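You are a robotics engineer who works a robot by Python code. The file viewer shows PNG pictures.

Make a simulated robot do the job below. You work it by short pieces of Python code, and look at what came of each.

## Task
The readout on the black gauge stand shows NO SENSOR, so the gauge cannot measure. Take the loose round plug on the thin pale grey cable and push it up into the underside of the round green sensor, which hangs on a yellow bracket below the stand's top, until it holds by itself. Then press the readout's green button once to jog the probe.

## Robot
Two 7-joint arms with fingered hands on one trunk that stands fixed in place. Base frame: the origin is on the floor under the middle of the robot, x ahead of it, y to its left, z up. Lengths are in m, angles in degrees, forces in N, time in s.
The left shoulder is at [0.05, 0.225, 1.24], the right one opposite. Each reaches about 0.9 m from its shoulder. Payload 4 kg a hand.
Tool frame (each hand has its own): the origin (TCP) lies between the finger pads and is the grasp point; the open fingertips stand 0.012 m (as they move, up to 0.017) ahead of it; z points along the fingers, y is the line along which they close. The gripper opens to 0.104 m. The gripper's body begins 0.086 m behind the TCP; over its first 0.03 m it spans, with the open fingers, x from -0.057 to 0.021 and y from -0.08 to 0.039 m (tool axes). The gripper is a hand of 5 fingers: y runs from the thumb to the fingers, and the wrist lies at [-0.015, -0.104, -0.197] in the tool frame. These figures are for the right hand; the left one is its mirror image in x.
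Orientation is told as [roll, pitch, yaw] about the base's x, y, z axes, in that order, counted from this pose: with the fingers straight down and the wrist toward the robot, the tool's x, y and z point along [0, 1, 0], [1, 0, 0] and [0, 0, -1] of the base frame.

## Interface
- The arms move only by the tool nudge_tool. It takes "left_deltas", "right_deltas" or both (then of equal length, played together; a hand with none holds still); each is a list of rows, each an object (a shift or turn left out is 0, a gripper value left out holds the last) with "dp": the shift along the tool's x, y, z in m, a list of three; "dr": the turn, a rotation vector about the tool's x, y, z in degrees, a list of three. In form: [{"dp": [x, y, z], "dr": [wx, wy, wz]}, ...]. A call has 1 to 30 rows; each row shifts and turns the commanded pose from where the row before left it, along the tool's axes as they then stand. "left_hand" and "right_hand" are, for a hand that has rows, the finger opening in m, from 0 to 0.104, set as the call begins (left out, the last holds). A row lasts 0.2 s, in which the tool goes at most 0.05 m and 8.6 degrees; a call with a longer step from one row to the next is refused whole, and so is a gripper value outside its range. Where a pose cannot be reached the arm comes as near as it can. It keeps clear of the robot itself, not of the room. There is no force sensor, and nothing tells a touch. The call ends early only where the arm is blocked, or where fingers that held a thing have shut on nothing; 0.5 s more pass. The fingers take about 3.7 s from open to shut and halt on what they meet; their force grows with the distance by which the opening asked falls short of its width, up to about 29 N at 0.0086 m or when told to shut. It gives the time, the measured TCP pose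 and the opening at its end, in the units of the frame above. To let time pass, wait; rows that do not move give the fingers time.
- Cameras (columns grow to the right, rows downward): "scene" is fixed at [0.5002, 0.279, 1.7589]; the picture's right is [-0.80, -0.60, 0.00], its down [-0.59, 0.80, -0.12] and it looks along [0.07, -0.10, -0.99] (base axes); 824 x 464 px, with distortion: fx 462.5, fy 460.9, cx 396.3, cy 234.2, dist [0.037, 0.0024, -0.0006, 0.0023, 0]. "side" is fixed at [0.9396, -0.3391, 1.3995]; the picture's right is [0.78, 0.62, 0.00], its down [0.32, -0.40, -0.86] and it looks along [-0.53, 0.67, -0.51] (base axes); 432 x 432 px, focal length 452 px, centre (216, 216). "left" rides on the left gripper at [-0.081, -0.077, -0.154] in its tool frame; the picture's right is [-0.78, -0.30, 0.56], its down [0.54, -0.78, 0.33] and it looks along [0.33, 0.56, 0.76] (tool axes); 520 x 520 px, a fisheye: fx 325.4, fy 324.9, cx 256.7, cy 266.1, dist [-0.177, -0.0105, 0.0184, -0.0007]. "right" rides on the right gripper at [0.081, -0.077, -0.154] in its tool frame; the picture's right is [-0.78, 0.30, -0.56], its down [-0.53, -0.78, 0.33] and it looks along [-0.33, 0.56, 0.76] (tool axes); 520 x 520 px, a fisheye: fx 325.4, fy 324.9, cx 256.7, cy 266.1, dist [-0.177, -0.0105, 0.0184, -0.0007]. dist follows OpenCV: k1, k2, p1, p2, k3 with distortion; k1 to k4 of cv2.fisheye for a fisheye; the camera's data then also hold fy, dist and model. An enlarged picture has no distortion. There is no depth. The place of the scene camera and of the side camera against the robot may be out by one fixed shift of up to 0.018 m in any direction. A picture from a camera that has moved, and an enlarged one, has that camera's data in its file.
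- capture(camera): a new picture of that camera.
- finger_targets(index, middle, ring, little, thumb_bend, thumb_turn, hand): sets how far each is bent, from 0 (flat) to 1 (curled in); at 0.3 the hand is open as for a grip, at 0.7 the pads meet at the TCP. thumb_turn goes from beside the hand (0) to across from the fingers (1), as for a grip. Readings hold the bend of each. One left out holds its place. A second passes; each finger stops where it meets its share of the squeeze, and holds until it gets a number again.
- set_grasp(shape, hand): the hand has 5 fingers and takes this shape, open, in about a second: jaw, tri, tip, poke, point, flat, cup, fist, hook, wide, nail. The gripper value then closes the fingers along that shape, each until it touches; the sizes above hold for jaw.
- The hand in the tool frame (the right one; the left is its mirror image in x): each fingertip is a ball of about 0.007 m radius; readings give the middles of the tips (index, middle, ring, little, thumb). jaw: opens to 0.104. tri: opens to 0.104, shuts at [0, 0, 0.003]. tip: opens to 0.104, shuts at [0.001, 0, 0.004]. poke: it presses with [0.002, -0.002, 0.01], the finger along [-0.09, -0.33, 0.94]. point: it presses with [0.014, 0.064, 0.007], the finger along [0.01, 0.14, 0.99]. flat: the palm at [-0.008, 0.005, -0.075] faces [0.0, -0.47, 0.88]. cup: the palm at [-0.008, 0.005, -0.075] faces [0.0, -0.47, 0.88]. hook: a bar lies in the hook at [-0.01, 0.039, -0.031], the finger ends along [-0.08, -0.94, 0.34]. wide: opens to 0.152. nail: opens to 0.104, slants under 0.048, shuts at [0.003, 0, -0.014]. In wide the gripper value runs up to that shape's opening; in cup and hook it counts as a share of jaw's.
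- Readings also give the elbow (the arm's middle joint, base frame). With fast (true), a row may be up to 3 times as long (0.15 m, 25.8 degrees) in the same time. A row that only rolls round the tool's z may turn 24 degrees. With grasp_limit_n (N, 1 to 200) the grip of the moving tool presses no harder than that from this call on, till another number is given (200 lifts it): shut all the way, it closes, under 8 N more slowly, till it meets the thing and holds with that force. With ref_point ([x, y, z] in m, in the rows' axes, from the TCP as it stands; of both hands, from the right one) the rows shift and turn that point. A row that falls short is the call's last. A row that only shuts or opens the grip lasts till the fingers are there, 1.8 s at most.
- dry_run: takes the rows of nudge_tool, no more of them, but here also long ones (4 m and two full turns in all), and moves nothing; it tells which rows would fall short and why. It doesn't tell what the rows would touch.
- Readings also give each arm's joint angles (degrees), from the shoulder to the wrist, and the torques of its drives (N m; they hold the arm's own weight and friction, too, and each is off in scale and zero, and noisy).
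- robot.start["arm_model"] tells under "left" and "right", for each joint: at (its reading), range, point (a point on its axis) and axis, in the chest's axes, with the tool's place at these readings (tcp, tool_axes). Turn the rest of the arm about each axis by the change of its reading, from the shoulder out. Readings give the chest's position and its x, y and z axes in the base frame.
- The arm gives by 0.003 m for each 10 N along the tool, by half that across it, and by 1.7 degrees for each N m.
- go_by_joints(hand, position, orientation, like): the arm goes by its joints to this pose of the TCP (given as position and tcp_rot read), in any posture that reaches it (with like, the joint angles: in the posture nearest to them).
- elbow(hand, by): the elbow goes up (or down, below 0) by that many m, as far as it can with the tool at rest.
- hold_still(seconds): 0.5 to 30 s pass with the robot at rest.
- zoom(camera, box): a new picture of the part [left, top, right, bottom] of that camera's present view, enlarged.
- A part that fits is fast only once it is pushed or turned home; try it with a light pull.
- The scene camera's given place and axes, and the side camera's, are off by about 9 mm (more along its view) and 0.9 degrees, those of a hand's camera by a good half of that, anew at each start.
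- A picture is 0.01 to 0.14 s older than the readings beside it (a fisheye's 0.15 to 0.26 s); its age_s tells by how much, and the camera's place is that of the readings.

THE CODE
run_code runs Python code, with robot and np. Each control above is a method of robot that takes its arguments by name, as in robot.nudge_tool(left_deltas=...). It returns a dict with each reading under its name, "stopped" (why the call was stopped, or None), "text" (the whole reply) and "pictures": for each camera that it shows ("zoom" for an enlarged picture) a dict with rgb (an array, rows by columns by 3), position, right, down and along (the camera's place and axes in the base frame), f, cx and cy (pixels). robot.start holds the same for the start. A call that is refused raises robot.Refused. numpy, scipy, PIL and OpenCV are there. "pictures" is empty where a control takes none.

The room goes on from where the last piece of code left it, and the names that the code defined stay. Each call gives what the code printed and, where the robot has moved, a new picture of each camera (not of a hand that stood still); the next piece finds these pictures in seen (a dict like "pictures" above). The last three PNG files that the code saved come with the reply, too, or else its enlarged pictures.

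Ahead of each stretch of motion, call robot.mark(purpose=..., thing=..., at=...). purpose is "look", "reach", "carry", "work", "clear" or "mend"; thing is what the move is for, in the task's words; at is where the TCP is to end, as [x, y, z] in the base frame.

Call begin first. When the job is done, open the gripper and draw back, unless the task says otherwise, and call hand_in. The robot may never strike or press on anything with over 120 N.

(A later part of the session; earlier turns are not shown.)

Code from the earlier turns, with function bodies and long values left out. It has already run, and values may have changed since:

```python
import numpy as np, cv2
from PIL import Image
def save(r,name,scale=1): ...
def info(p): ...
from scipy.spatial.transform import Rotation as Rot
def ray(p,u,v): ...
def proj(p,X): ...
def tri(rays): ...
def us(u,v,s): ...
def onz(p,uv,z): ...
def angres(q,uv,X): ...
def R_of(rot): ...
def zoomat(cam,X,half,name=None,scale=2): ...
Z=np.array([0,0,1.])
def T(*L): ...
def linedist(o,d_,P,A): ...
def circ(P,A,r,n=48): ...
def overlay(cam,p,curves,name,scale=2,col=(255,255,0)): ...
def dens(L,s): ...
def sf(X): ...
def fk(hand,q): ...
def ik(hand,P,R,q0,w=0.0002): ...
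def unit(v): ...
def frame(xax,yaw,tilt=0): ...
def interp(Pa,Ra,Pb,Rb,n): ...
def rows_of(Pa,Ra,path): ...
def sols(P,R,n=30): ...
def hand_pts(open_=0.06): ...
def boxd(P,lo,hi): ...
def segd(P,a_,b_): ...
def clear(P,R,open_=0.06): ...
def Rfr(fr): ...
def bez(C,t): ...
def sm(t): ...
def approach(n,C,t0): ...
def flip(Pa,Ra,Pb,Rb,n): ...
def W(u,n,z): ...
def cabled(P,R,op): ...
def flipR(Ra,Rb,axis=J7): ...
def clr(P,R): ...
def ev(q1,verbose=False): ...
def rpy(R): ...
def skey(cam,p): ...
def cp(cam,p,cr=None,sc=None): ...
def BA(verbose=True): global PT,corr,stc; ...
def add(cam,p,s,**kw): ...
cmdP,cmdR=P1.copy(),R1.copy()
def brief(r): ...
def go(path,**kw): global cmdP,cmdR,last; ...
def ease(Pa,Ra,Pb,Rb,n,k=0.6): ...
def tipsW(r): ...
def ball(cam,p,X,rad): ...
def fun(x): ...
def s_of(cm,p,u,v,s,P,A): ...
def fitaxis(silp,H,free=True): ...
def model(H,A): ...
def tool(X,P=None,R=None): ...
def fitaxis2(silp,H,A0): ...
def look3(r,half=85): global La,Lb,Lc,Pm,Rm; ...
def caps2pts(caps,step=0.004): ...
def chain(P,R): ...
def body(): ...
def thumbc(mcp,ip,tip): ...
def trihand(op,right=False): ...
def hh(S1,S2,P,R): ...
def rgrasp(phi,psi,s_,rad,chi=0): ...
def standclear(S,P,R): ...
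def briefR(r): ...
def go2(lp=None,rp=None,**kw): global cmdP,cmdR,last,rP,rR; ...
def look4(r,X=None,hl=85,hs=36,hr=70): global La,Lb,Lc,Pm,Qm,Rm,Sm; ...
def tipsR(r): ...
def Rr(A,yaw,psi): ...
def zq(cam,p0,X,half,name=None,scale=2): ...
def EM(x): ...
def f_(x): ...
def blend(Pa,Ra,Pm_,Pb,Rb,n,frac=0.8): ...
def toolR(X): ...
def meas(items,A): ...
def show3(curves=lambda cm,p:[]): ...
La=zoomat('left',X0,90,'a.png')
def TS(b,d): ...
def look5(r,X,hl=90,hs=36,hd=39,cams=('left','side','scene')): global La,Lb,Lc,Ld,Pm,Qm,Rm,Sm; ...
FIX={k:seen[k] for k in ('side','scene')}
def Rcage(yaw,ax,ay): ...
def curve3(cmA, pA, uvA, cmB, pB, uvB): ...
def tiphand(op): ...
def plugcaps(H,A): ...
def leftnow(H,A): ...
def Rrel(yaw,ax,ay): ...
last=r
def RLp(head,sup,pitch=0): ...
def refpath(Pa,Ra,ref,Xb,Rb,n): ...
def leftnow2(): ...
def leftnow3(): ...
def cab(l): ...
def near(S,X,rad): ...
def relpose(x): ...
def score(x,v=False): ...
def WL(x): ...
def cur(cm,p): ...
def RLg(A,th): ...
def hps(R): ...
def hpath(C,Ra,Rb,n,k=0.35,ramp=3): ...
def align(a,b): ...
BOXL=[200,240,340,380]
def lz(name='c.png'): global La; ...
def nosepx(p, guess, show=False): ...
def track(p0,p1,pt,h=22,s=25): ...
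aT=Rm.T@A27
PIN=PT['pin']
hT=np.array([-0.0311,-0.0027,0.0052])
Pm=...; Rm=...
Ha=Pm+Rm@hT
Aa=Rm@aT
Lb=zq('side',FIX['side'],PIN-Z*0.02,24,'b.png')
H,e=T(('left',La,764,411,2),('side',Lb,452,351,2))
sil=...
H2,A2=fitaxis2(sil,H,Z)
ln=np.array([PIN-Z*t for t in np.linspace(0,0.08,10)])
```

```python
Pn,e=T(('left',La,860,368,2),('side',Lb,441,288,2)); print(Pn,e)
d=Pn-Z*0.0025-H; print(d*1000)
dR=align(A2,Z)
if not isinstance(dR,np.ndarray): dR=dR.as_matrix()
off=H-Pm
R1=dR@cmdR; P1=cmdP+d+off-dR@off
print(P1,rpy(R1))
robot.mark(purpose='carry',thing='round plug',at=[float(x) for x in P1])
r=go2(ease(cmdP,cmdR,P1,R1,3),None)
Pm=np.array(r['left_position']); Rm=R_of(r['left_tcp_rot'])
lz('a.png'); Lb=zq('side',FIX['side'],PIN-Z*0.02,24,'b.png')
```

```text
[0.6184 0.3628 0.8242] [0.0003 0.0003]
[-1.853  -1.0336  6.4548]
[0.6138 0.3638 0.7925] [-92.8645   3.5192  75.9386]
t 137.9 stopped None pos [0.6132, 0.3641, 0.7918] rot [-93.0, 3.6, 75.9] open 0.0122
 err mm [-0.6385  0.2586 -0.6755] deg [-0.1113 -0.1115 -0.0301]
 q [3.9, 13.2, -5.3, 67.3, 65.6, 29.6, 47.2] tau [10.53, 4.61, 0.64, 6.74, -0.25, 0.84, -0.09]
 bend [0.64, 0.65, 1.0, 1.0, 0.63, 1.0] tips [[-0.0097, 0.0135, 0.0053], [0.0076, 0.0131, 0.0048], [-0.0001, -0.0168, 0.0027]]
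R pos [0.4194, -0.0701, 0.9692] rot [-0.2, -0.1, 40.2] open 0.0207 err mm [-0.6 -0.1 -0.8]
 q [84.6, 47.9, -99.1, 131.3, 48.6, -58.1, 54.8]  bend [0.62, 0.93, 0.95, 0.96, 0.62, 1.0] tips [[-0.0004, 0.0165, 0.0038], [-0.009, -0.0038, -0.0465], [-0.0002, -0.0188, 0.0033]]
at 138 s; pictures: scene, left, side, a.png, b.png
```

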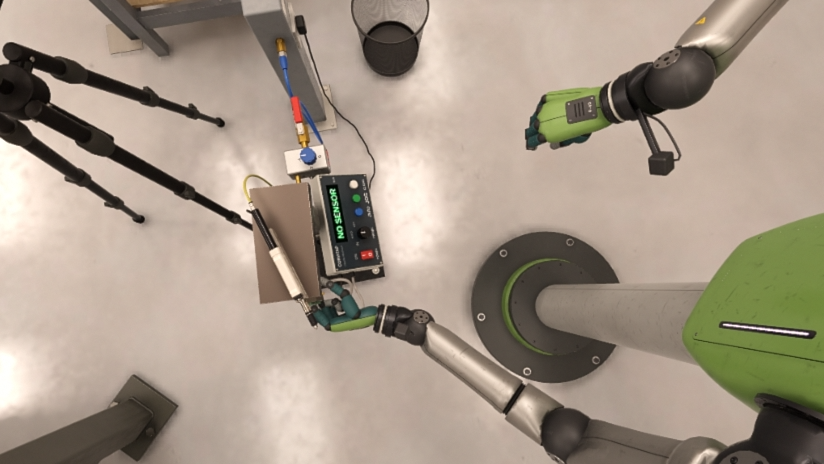

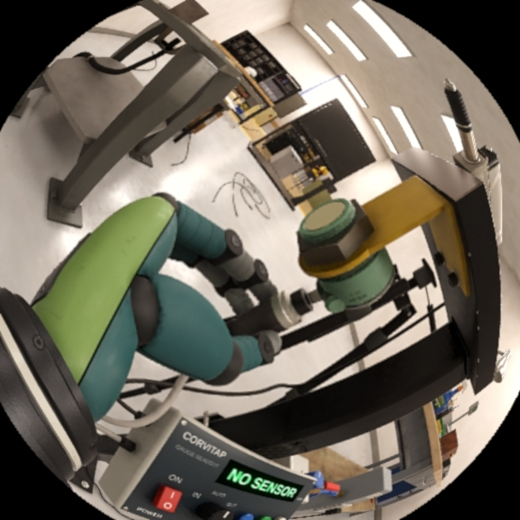

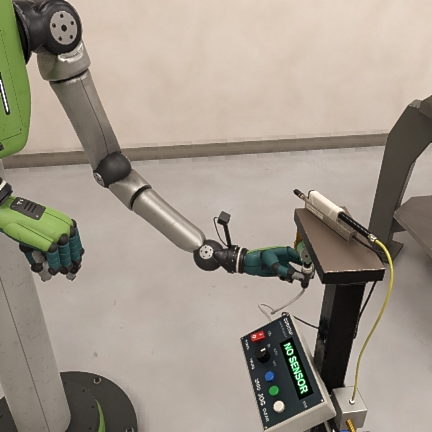

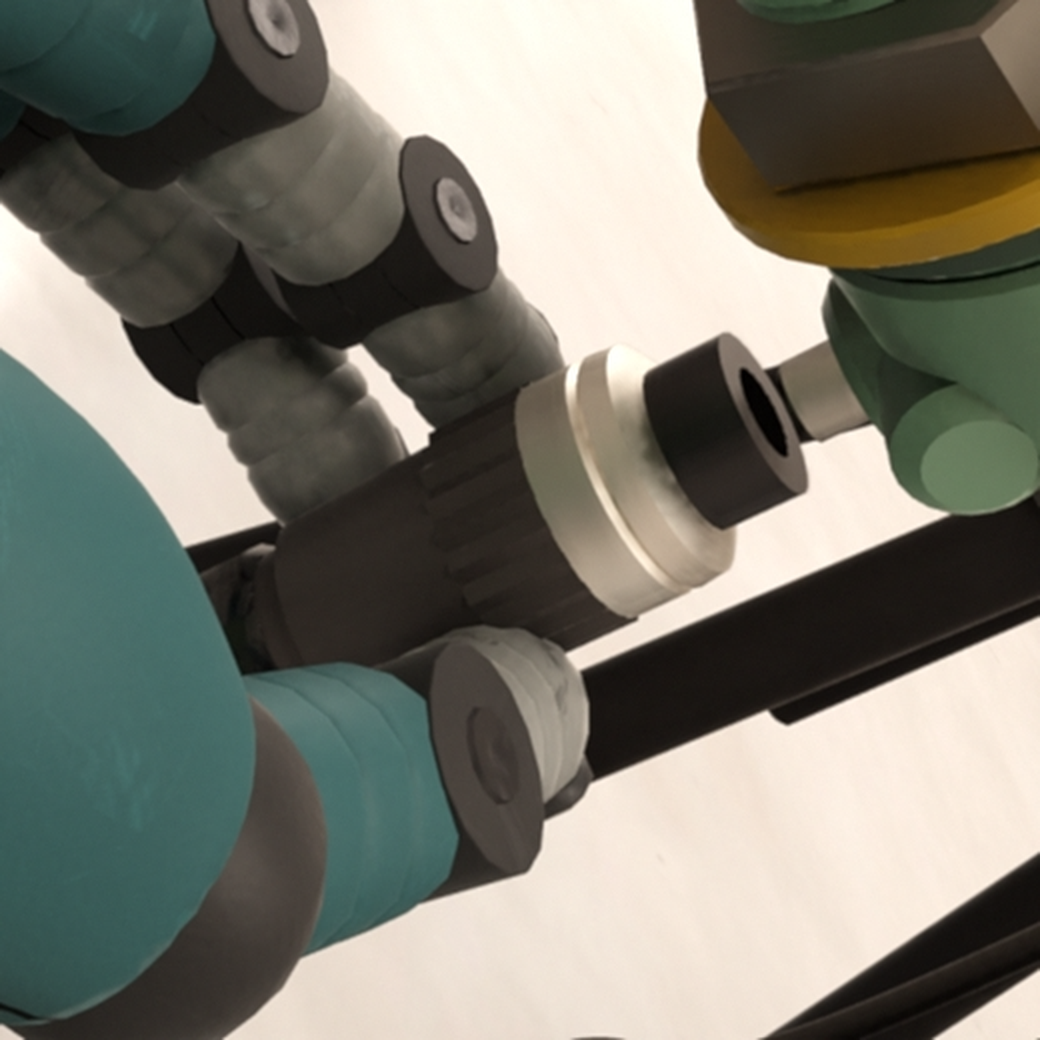

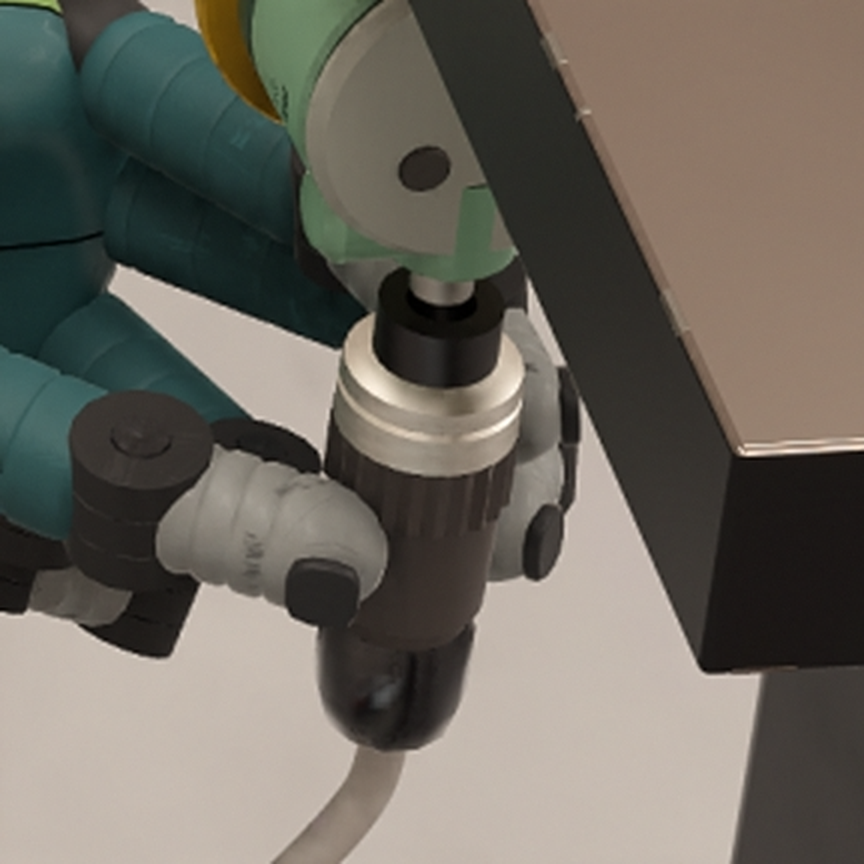

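```python
H,e=T(('left',La,764,411,2),('side',Lb,440,301,2)); print(H,e)
Pn,e=T(('left',La,797,402,2),('side',Lb,441,288,2)); print(Pn,e,(Pn-H)*1000)
La0,Lb0=La,Lb
d=Pn-H; d[2]=0
Pa=cmdP+d+Z*0.002
path=[(Pa,cmdR.copy()),(Pa+Z*0.002,cmdR.copy()),(Pa+Z*0.004,cmdR.copy()),(Pa+Z*0.006,cmdR.copy())]
tau0=np.array(last['left_joint torques'])
robot.mark(purpose='work',thing='round plug into the green sensor',at=[float(x) for x in path[-1][0]+Z*0.004])
r=go2(path,None)
Pm=np.array(r['left_position']); Rm=R_of(r['left_tcp_rot'])
lz('a.png'); Lb=zq('side',FIX['side'],PIN-Z*0.02,24,'b.png')
```

```text
[0.6184 0.3634 0.8228] [0.0004 0.0004]
[0.6187 0.3628 0.8254] [0.0006 0.0006] [ 0.2476 -0.5897  2.5837]
t 139.1 stopped None pos [0.6142, 0.3647, 0.7974] rot [-92.7, 3.7, 75.8] open 0.0123
 err mm [ 0.114   1.4483 -3.0755] deg [-0.1352  0.2034 -0.1489]
 q [3.4, 12.6, -4.1, 69.1, 66.4, 28.1, 45.2] tau [15.87, 5.52, 1.49, 12.97, -0.79, 1.92, 0.25]
 bend [0.64, 0.65, 1.0, 1.0, 0.63, 1.0] tips [[-0.0089, 0.0133, 0.0046], [0.0087, 0.0145, 0.0036], [0.0017, -0.0157, 0.0024]]
R pos [0.4199, -0.0698, 0.969] rot [-0.2, -0.1, 40.2] open 0.0207 err mm [-0.1  0.2 -1. ]
 q [84.6, 47.9, -99.1, 131.3, 48.6, -58.1, 54.8]  bend [0.62, 0.93, 0.95, 0.96, 0.62, 1.0] tips [[-0.0004, 0.0165, 0.0038], [-0.009, -0.0038, -0.0465], [-0.0002, -0.0188, 0.0033]]
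at 139 s; pictures: scene, left, side, a.png, b.png
```

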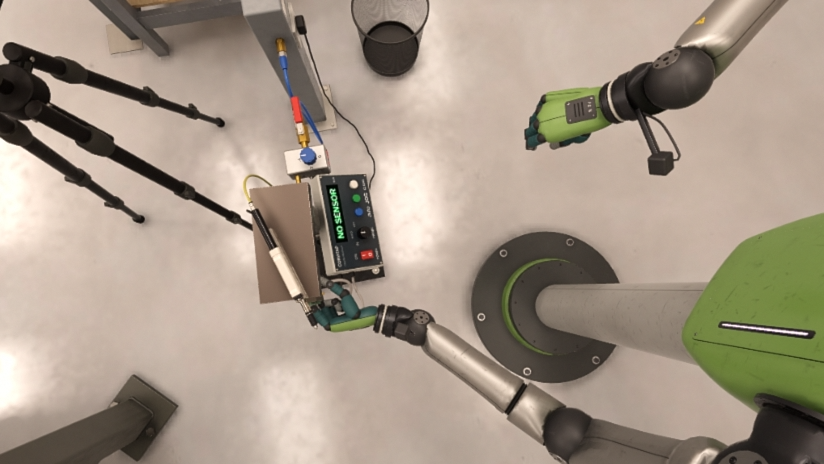

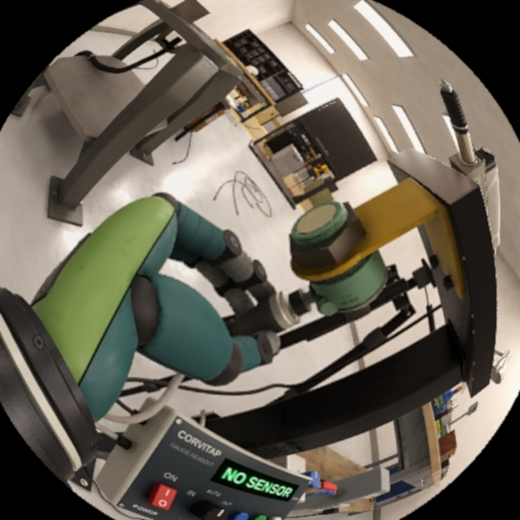

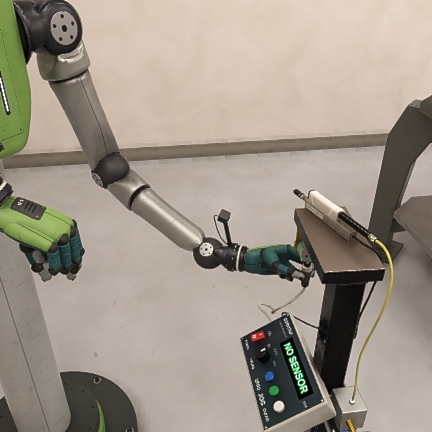

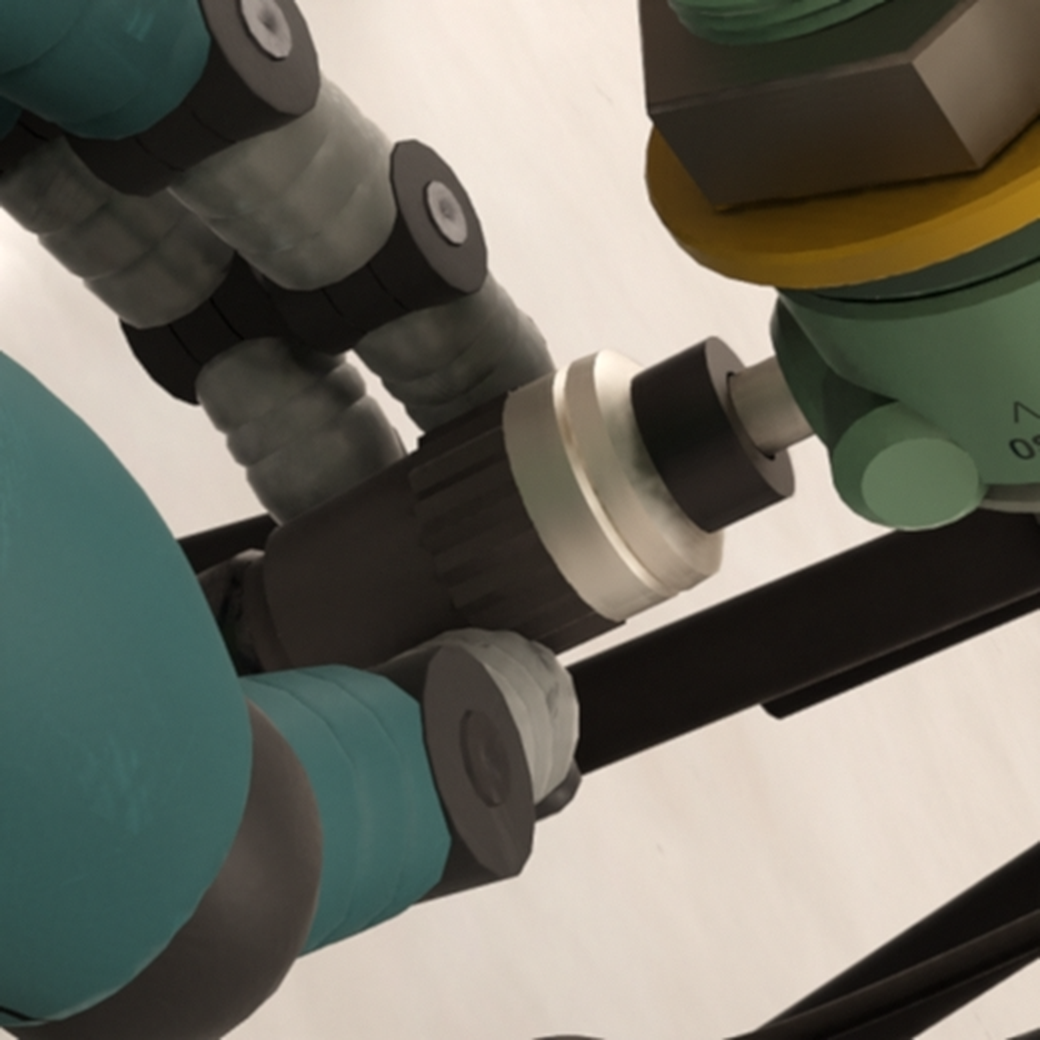

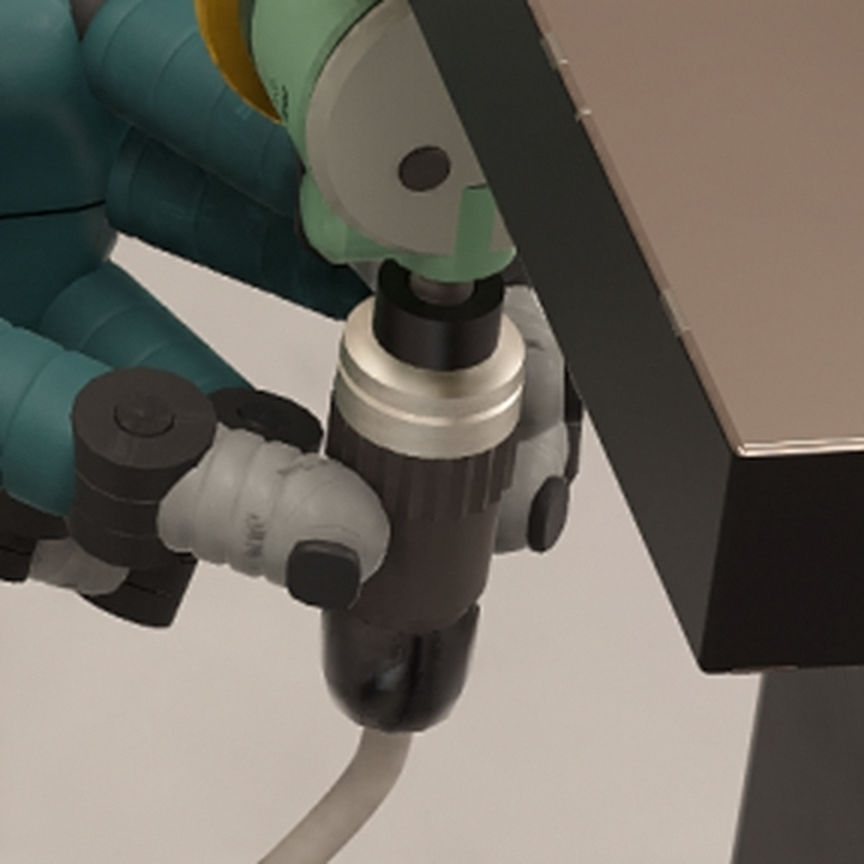

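```python
p=robot.zoom(camera='left',box=[275,270,330,325])['pictures']['zoom']; 
def sv(p,name,g=0.6,s=2):
    a=(255*(p['rgb']/255.)**g).astype(np.uint8)
    Image.fromarray(a).resize((a.shape[1]*s,a.shape[0]*s),Image.LANCZOS).save(name)
sv(p,'a.png'); Lz=p
p=zq('side',FIX['side'],PIN,8); sv(p,'b.png'); Sz=p
q=np.array(last['left_joint angles'],float)
def jac(q):
    J=np.zeros((6,7)); o=fk('left',q); P0,R0=o[0],o[1]
    for i in range(7):
        qq=q.copy(); qq[i]+=0.01; o=fk('left',qq)
        J[:3,i]=(o[0]-P0)/np.radians(0.01); J[3:,i]=Rot.from_matrix(o[1]@R0.T).as_rotvec()/np.radians(0.01)
    return J
J=jac(q); dt=np.array(last['left_joint torques'])-tau0
print(dt,np.linalg.lstsq(J[:3].T,dt,rcond=None)[0], J[:3])
```

```text
[ 5.34  0.91  0.85  6.23 -0.54  1.08  0.34] [-3.1534 -1.6589 12.1177] [[ 0.4421 -0.0082 -0.038   0.1133 -0.0169 -0.0518 -0.0069]
 [ 0.      0.4749  0.5242 -0.1221  0.0831  0.1598  0.0164]
 [ 0.5645  0.1378  0.1152  0.5066 -0.0489  0.1433  0.034 ]]
at 139 s; pictures: a.png, b.png
```

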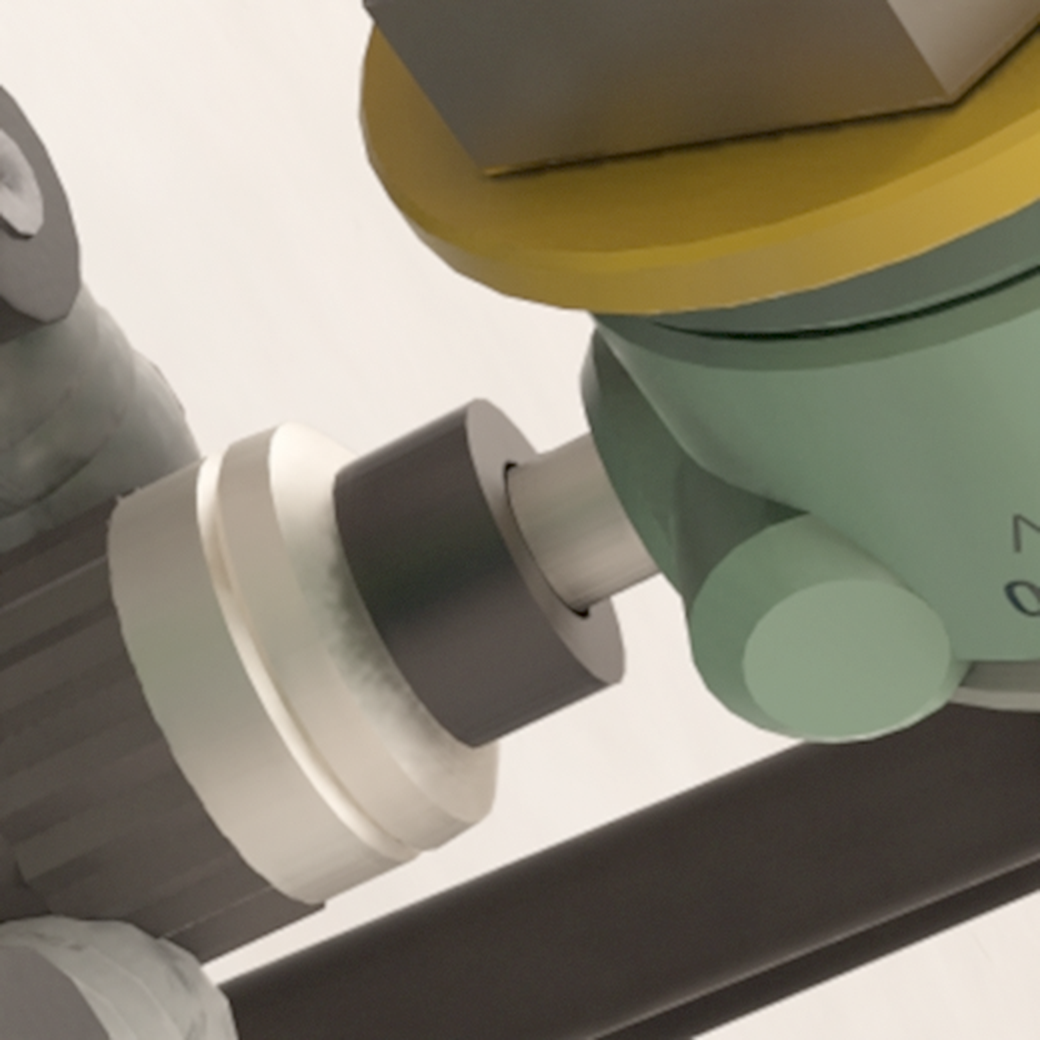

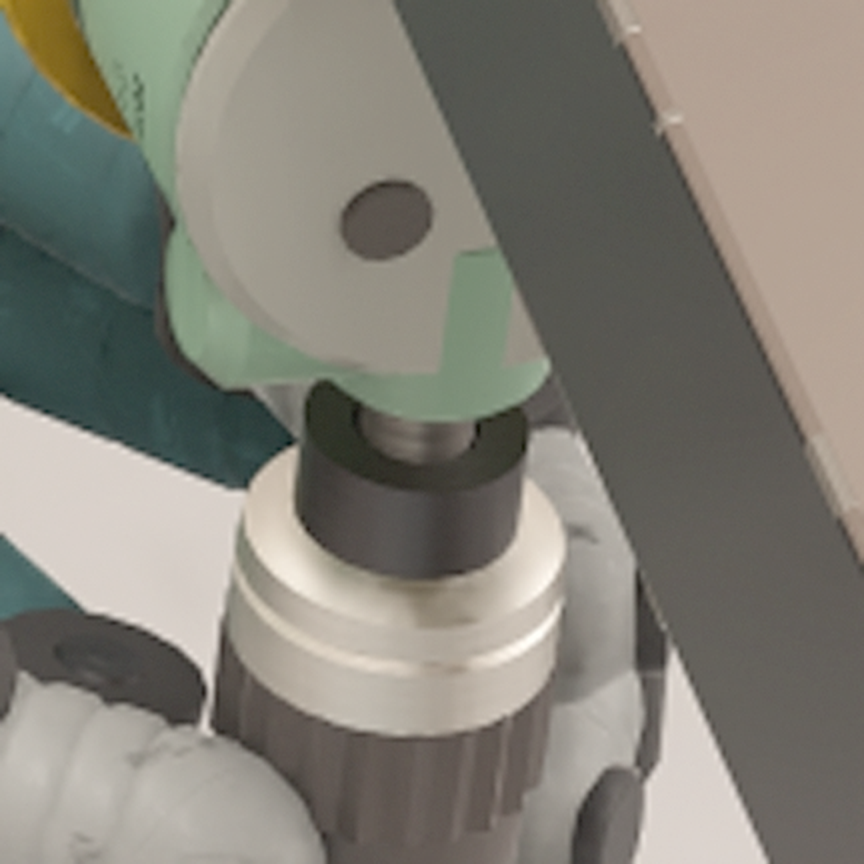

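```python
def force(r):
    q=np.array(r['left_joint angles'],float); J=jac(q); dt=np.array(r['left_joint torques'])-tau0
    return np.linalg.lstsq(J[:3].T,dt,rcond=None)[0]
def after(r):
    global Pm,Rm,Lb
    Pm=np.array(r['left_position']); Rm=R_of(r['left_tcp_rot']); print('F',force(r))
    lz('a.png'); Lb=zq('side',FIX['side'],PIN-Z*0.02,24,'b.png')
Pa=cmdP.copy()
path=[(Pa+Z*s,cmdR.copy()) for s in (0.0005,0.0015,0.0025,0.0035)]
r=go2(path,None,left_hand=0.0,grasp_limit_n=18)
after(r)
```

```text
t 140.1 stopped None pos [0.6147, 0.3644, 0.7996] rot [-92.8, 3.7, 76.0] open 0.0124
 err mm [ 0.614   1.1483 -4.3755] deg [-0.1598  0.1063  0.0574]
 q [3.1, 12.4, -3.6, 69.7, 66.7, 27.7, 44.5] tau [18.52, 5.54, 1.72, 15.66, -1.09, 2.41, 0.39]
 bend [0.65, 0.65, 1.0, 1.0, 0.62, 1.0] tips [[-0.0092, 0.0122, 0.005], [0.0102, 0.0133, 0.0034], [0.0017, -0.0157, 0.0018]]
R pos [0.4206, -0.0684, 0.97] rot [-0.2, -0.1, 40.2] open 0.0207 err mm [0.6 1.6 0. ]
 q [84.6, 47.9, -99.1, 131.3, 48.6, -58.1, 54.8]  bend [0.62, 0.93, 0.95, 0.96, 0.62, 1.0] tips [[-0.0004, 0.0165, 0.0038], [-0.009, -0.0038, -0.0465], [-0.0002, -0.0188, 0.0033]]
F [-3.6066 -2.7115 17.1832]
at 140 s; pictures: scene, side, a.png, b.png
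```

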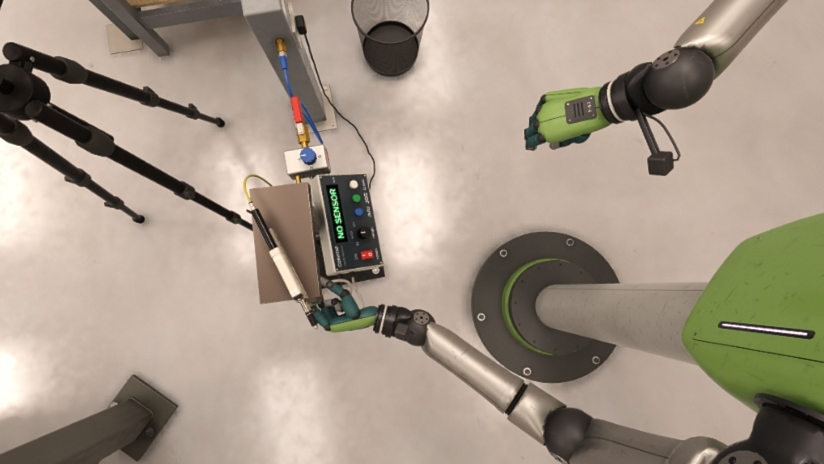

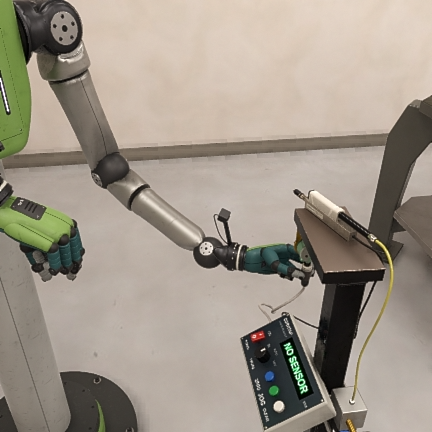

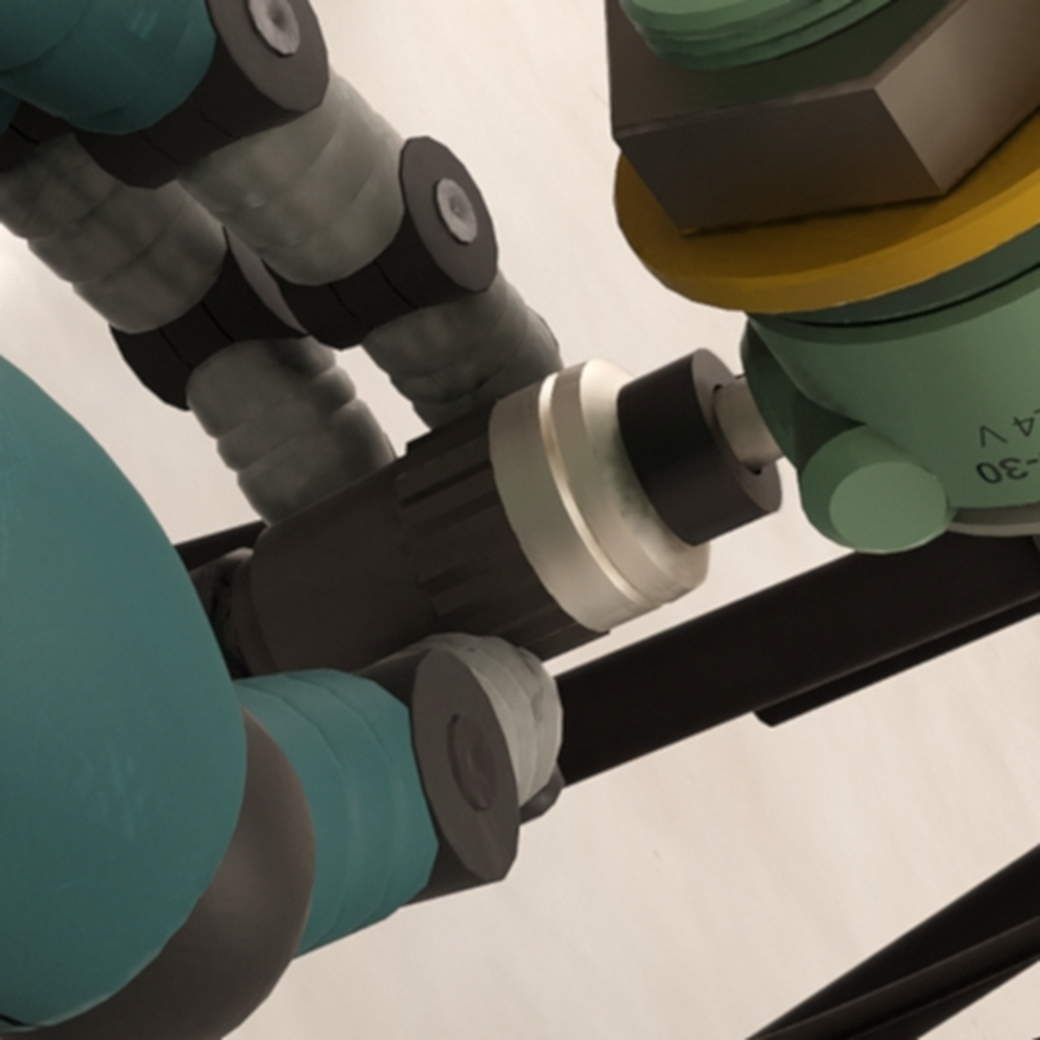

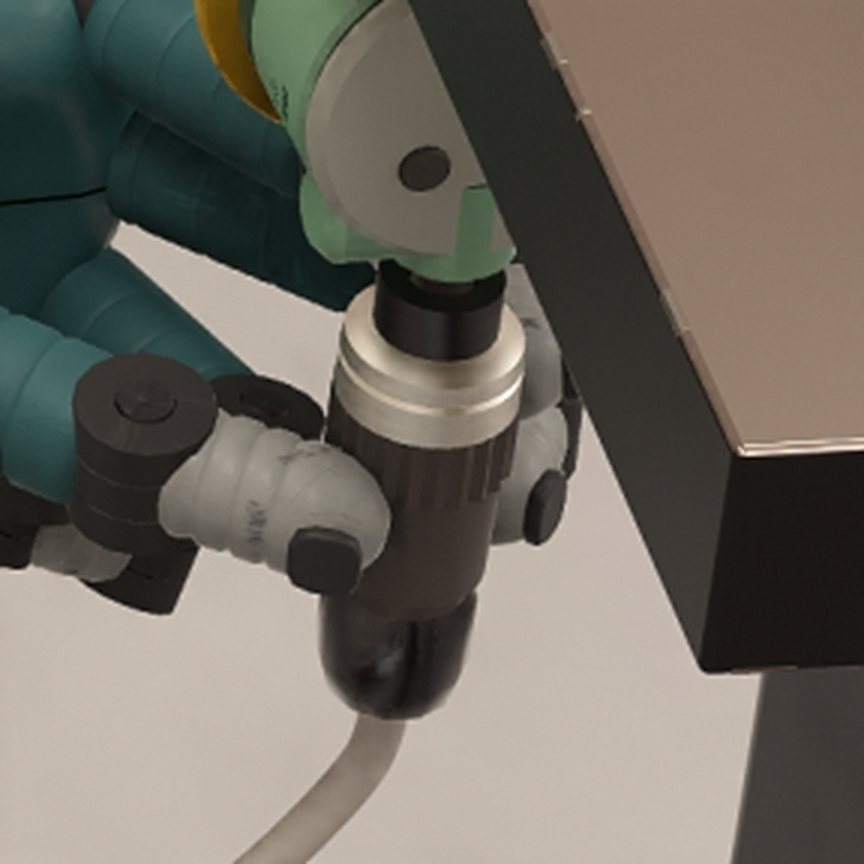

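```python
Pa=cmdP.copy()
path=[(Pa+Z*s,cmdR.copy()) for s in (0.001,0.002,0.003,0.004)]
r=go2(path,None,grasp_limit_n=22)
after(r)
```

```text
t 141.1 stopped None pos [0.6144, 0.364, 0.8025] rot [-92.9, 3.8, 76.0] open 0.0109
 err mm [ 0.314   0.7483 -5.4755] deg [-0.281   0.0337  0.0637]
 q [2.9, 12.0, -3.0, 70.7, 67.1, 27.0, 43.5] tau [18.9, 5.2, 1.54, 16.12, -1.28, 2.43, 0.27]
 bend [0.65, 0.65, 1.0, 1.0, 0.63, 1.0] tips [[-0.0111, 0.0115, 0.0045], [0.0078, 0.0135, 0.004], [0.0034, -0.0158, 0.0018]]
R pos [0.4207, -0.0683, 0.97] rot [-0.2, -0.1, 40.2] open 0.0207 err mm [0.7 1.7 0. ]
 q [84.6, 47.9, -99.1, 131.3, 48.6, -58.1, 54.7]  bend [0.62, 0.93, 0.95, 0.96, 0.62, 1.0] tips [[-0.0004, 0.0165, 0.0038], [-0.009, -0.0038, -0.0465], [-0.0002, -0.0188, 0.0033]]
F [-3.8319 -3.3417 17.9394]
at 141 s; pictures: scene, left, side, a.png, b.png
```

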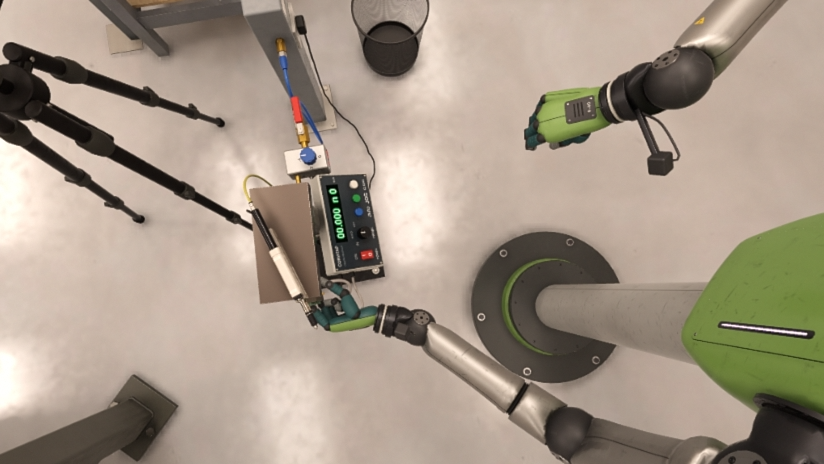

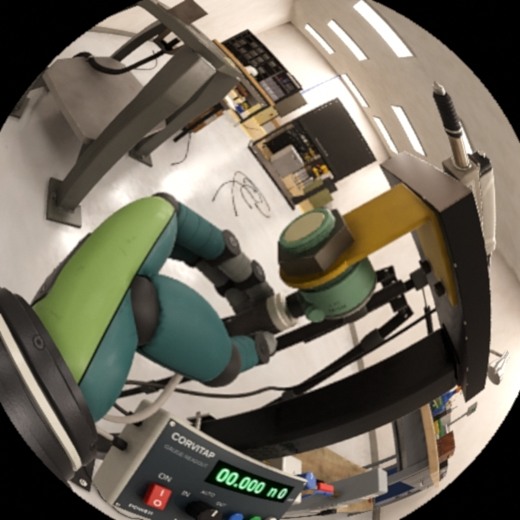

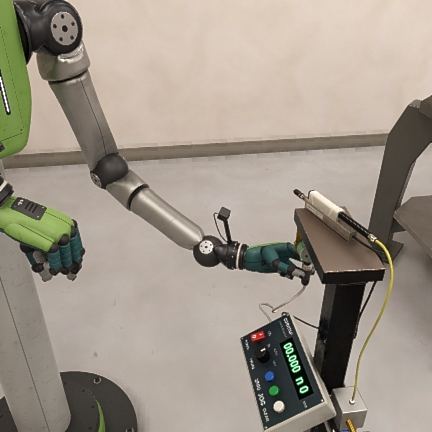

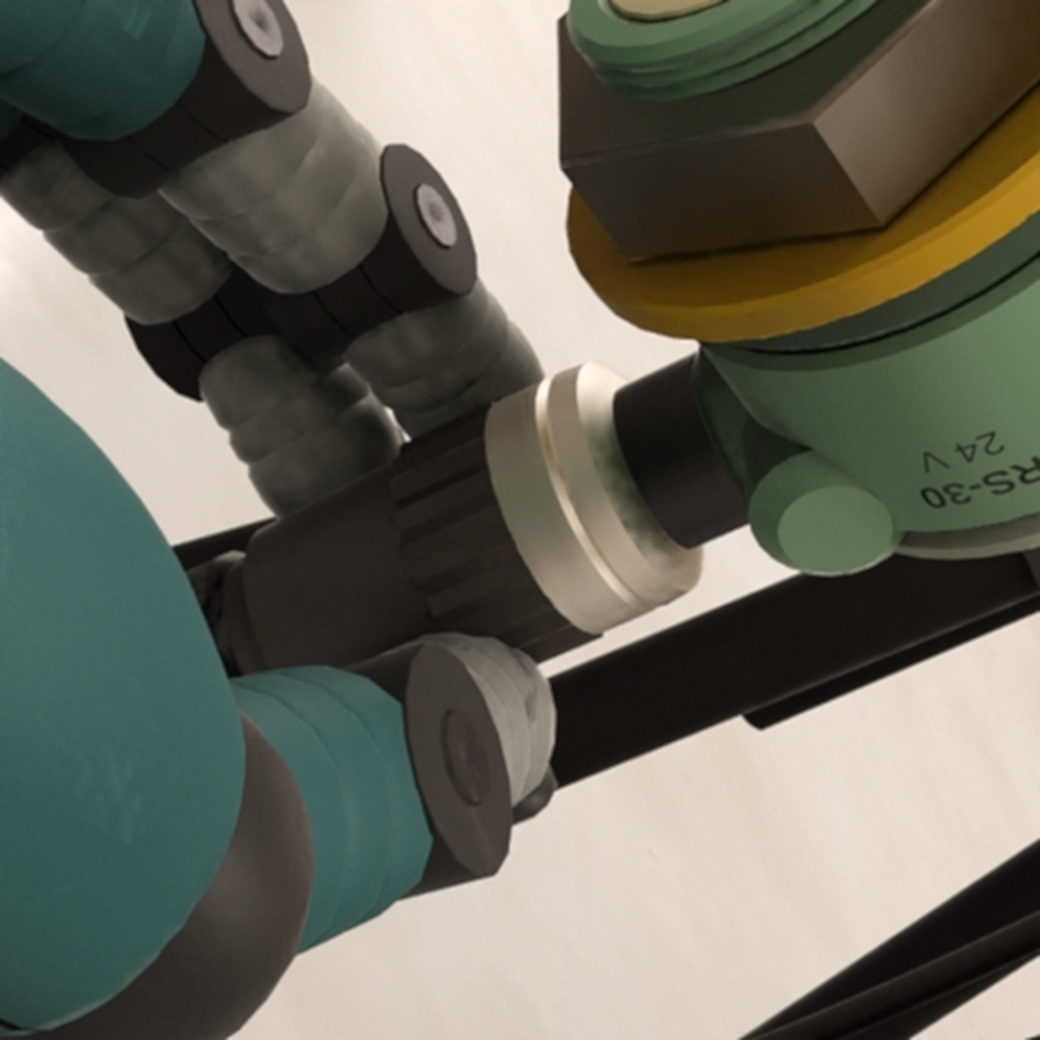

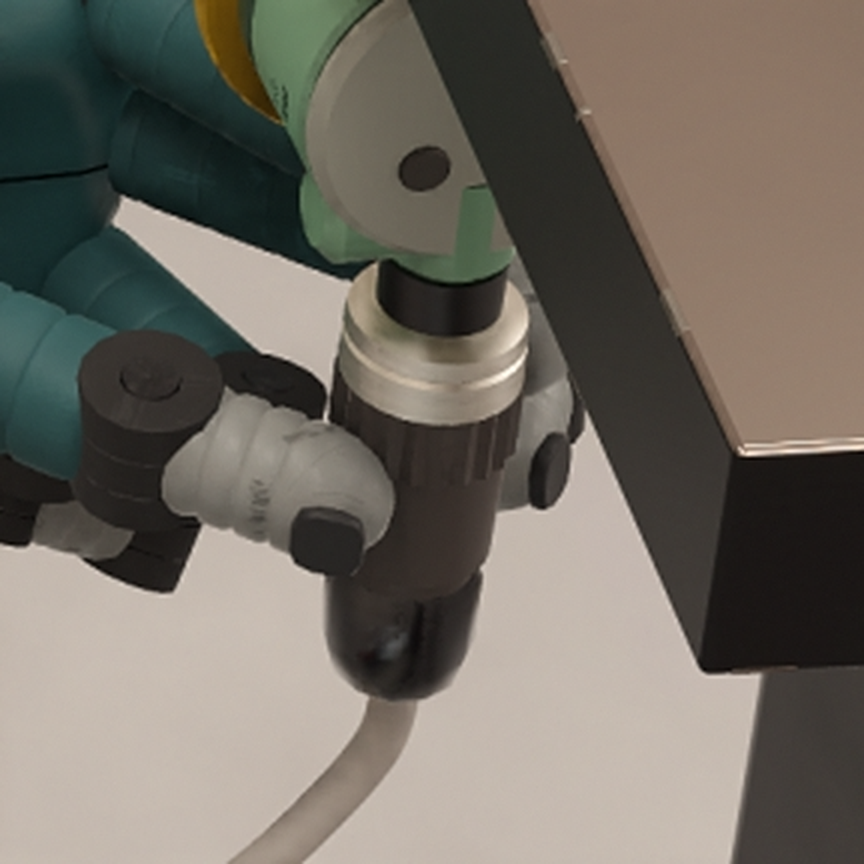

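```python
p=robot.zoom(camera='left',box=[270,275,325,330])['pictures']['zoom']; sv(p,'a.png',0.5); Lz=p
p=zq('side',FIX['side'],PIN,8); sv(p,'b.png',0.45); Sz=p
```

```text
at 141 s; pictures: a.png, b.png
```

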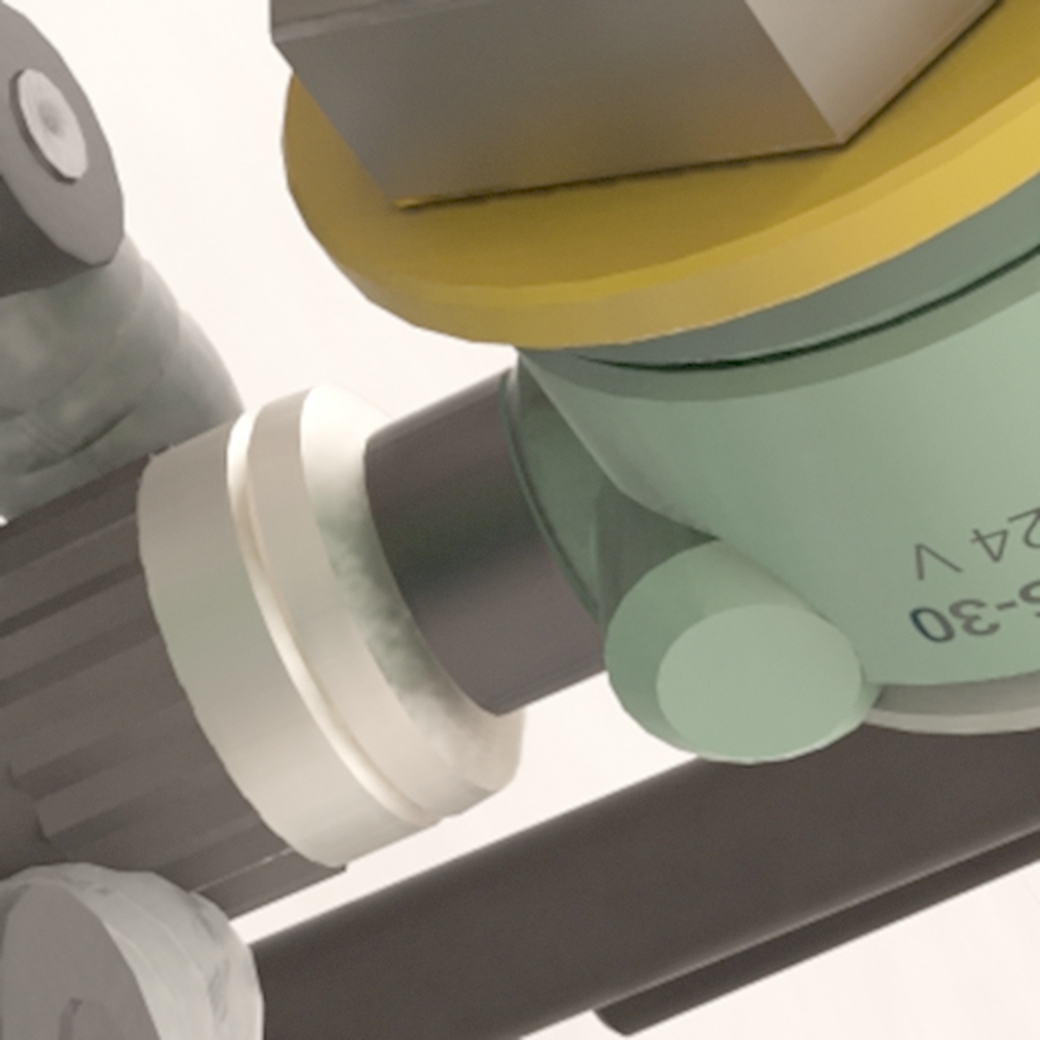

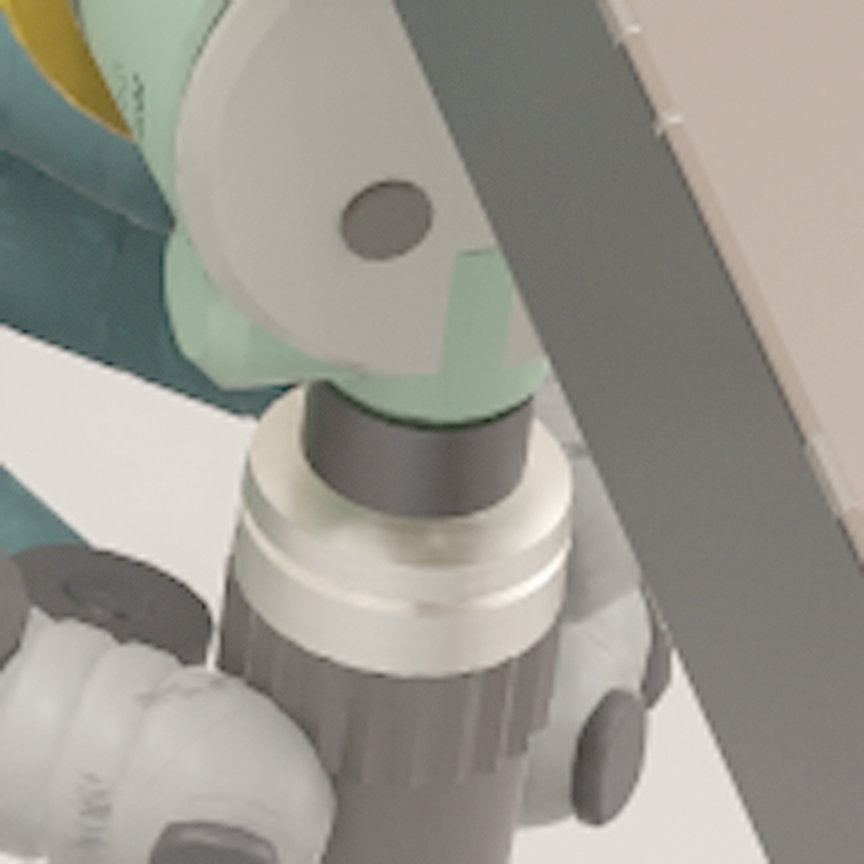

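```python
Sz0=Sz
Pa=cmdP.copy()
path=[(Pa+Z*s,cmdR.copy()) for s in (0.001,0.002,0.0028)]
r=go2(path,None)
after(r)
Sz=zq('side',FIX['side'],PIN,8); sv(Sz,'c.png',0.45)
```

```text
t 142.0 stopped None pos [0.6145, 0.3641, 0.8078] rot [-92.8, 4.1, 76.1] open 0.0108
 err mm [ 0.414   0.8483 -2.9755] deg [-0.548   0.2028  0.1572]
 q [2.7, 11.6, -2.2, 71.5, 67.7, 26.3, 42.4] tau [20.37, 5.33, 1.54, 16.86, -1.35, 2.63, 0.4]
 bend [0.65, 0.65, 1.0, 1.0, 0.62, 1.0] tips [[-0.0111, 0.0115, 0.0045], [0.0089, 0.0136, 0.0042], [0.0059, -0.0144, 0.002]]
R pos [0.4206, -0.0684, 0.97] rot [-0.2, -0.1, 40.2] open 0.0207 err mm [0.6 1.6 0. ]
 q [84.6, 47.9, -99.1, 131.3, 48.6, -58.1, 54.7]  bend [0.62, 0.93, 0.95, 0.96, 0.62, 1.0] tips [[-0.0004, 0.0165, 0.0038], [-0.009, -0.0038, -0.0465], [-0.0002, -0.0188, 0.0033]]
F [-2.1283 -3.2941 19.1278]
at 142 s; pictures: scene, left, side, a.png, b.png, c.png
```

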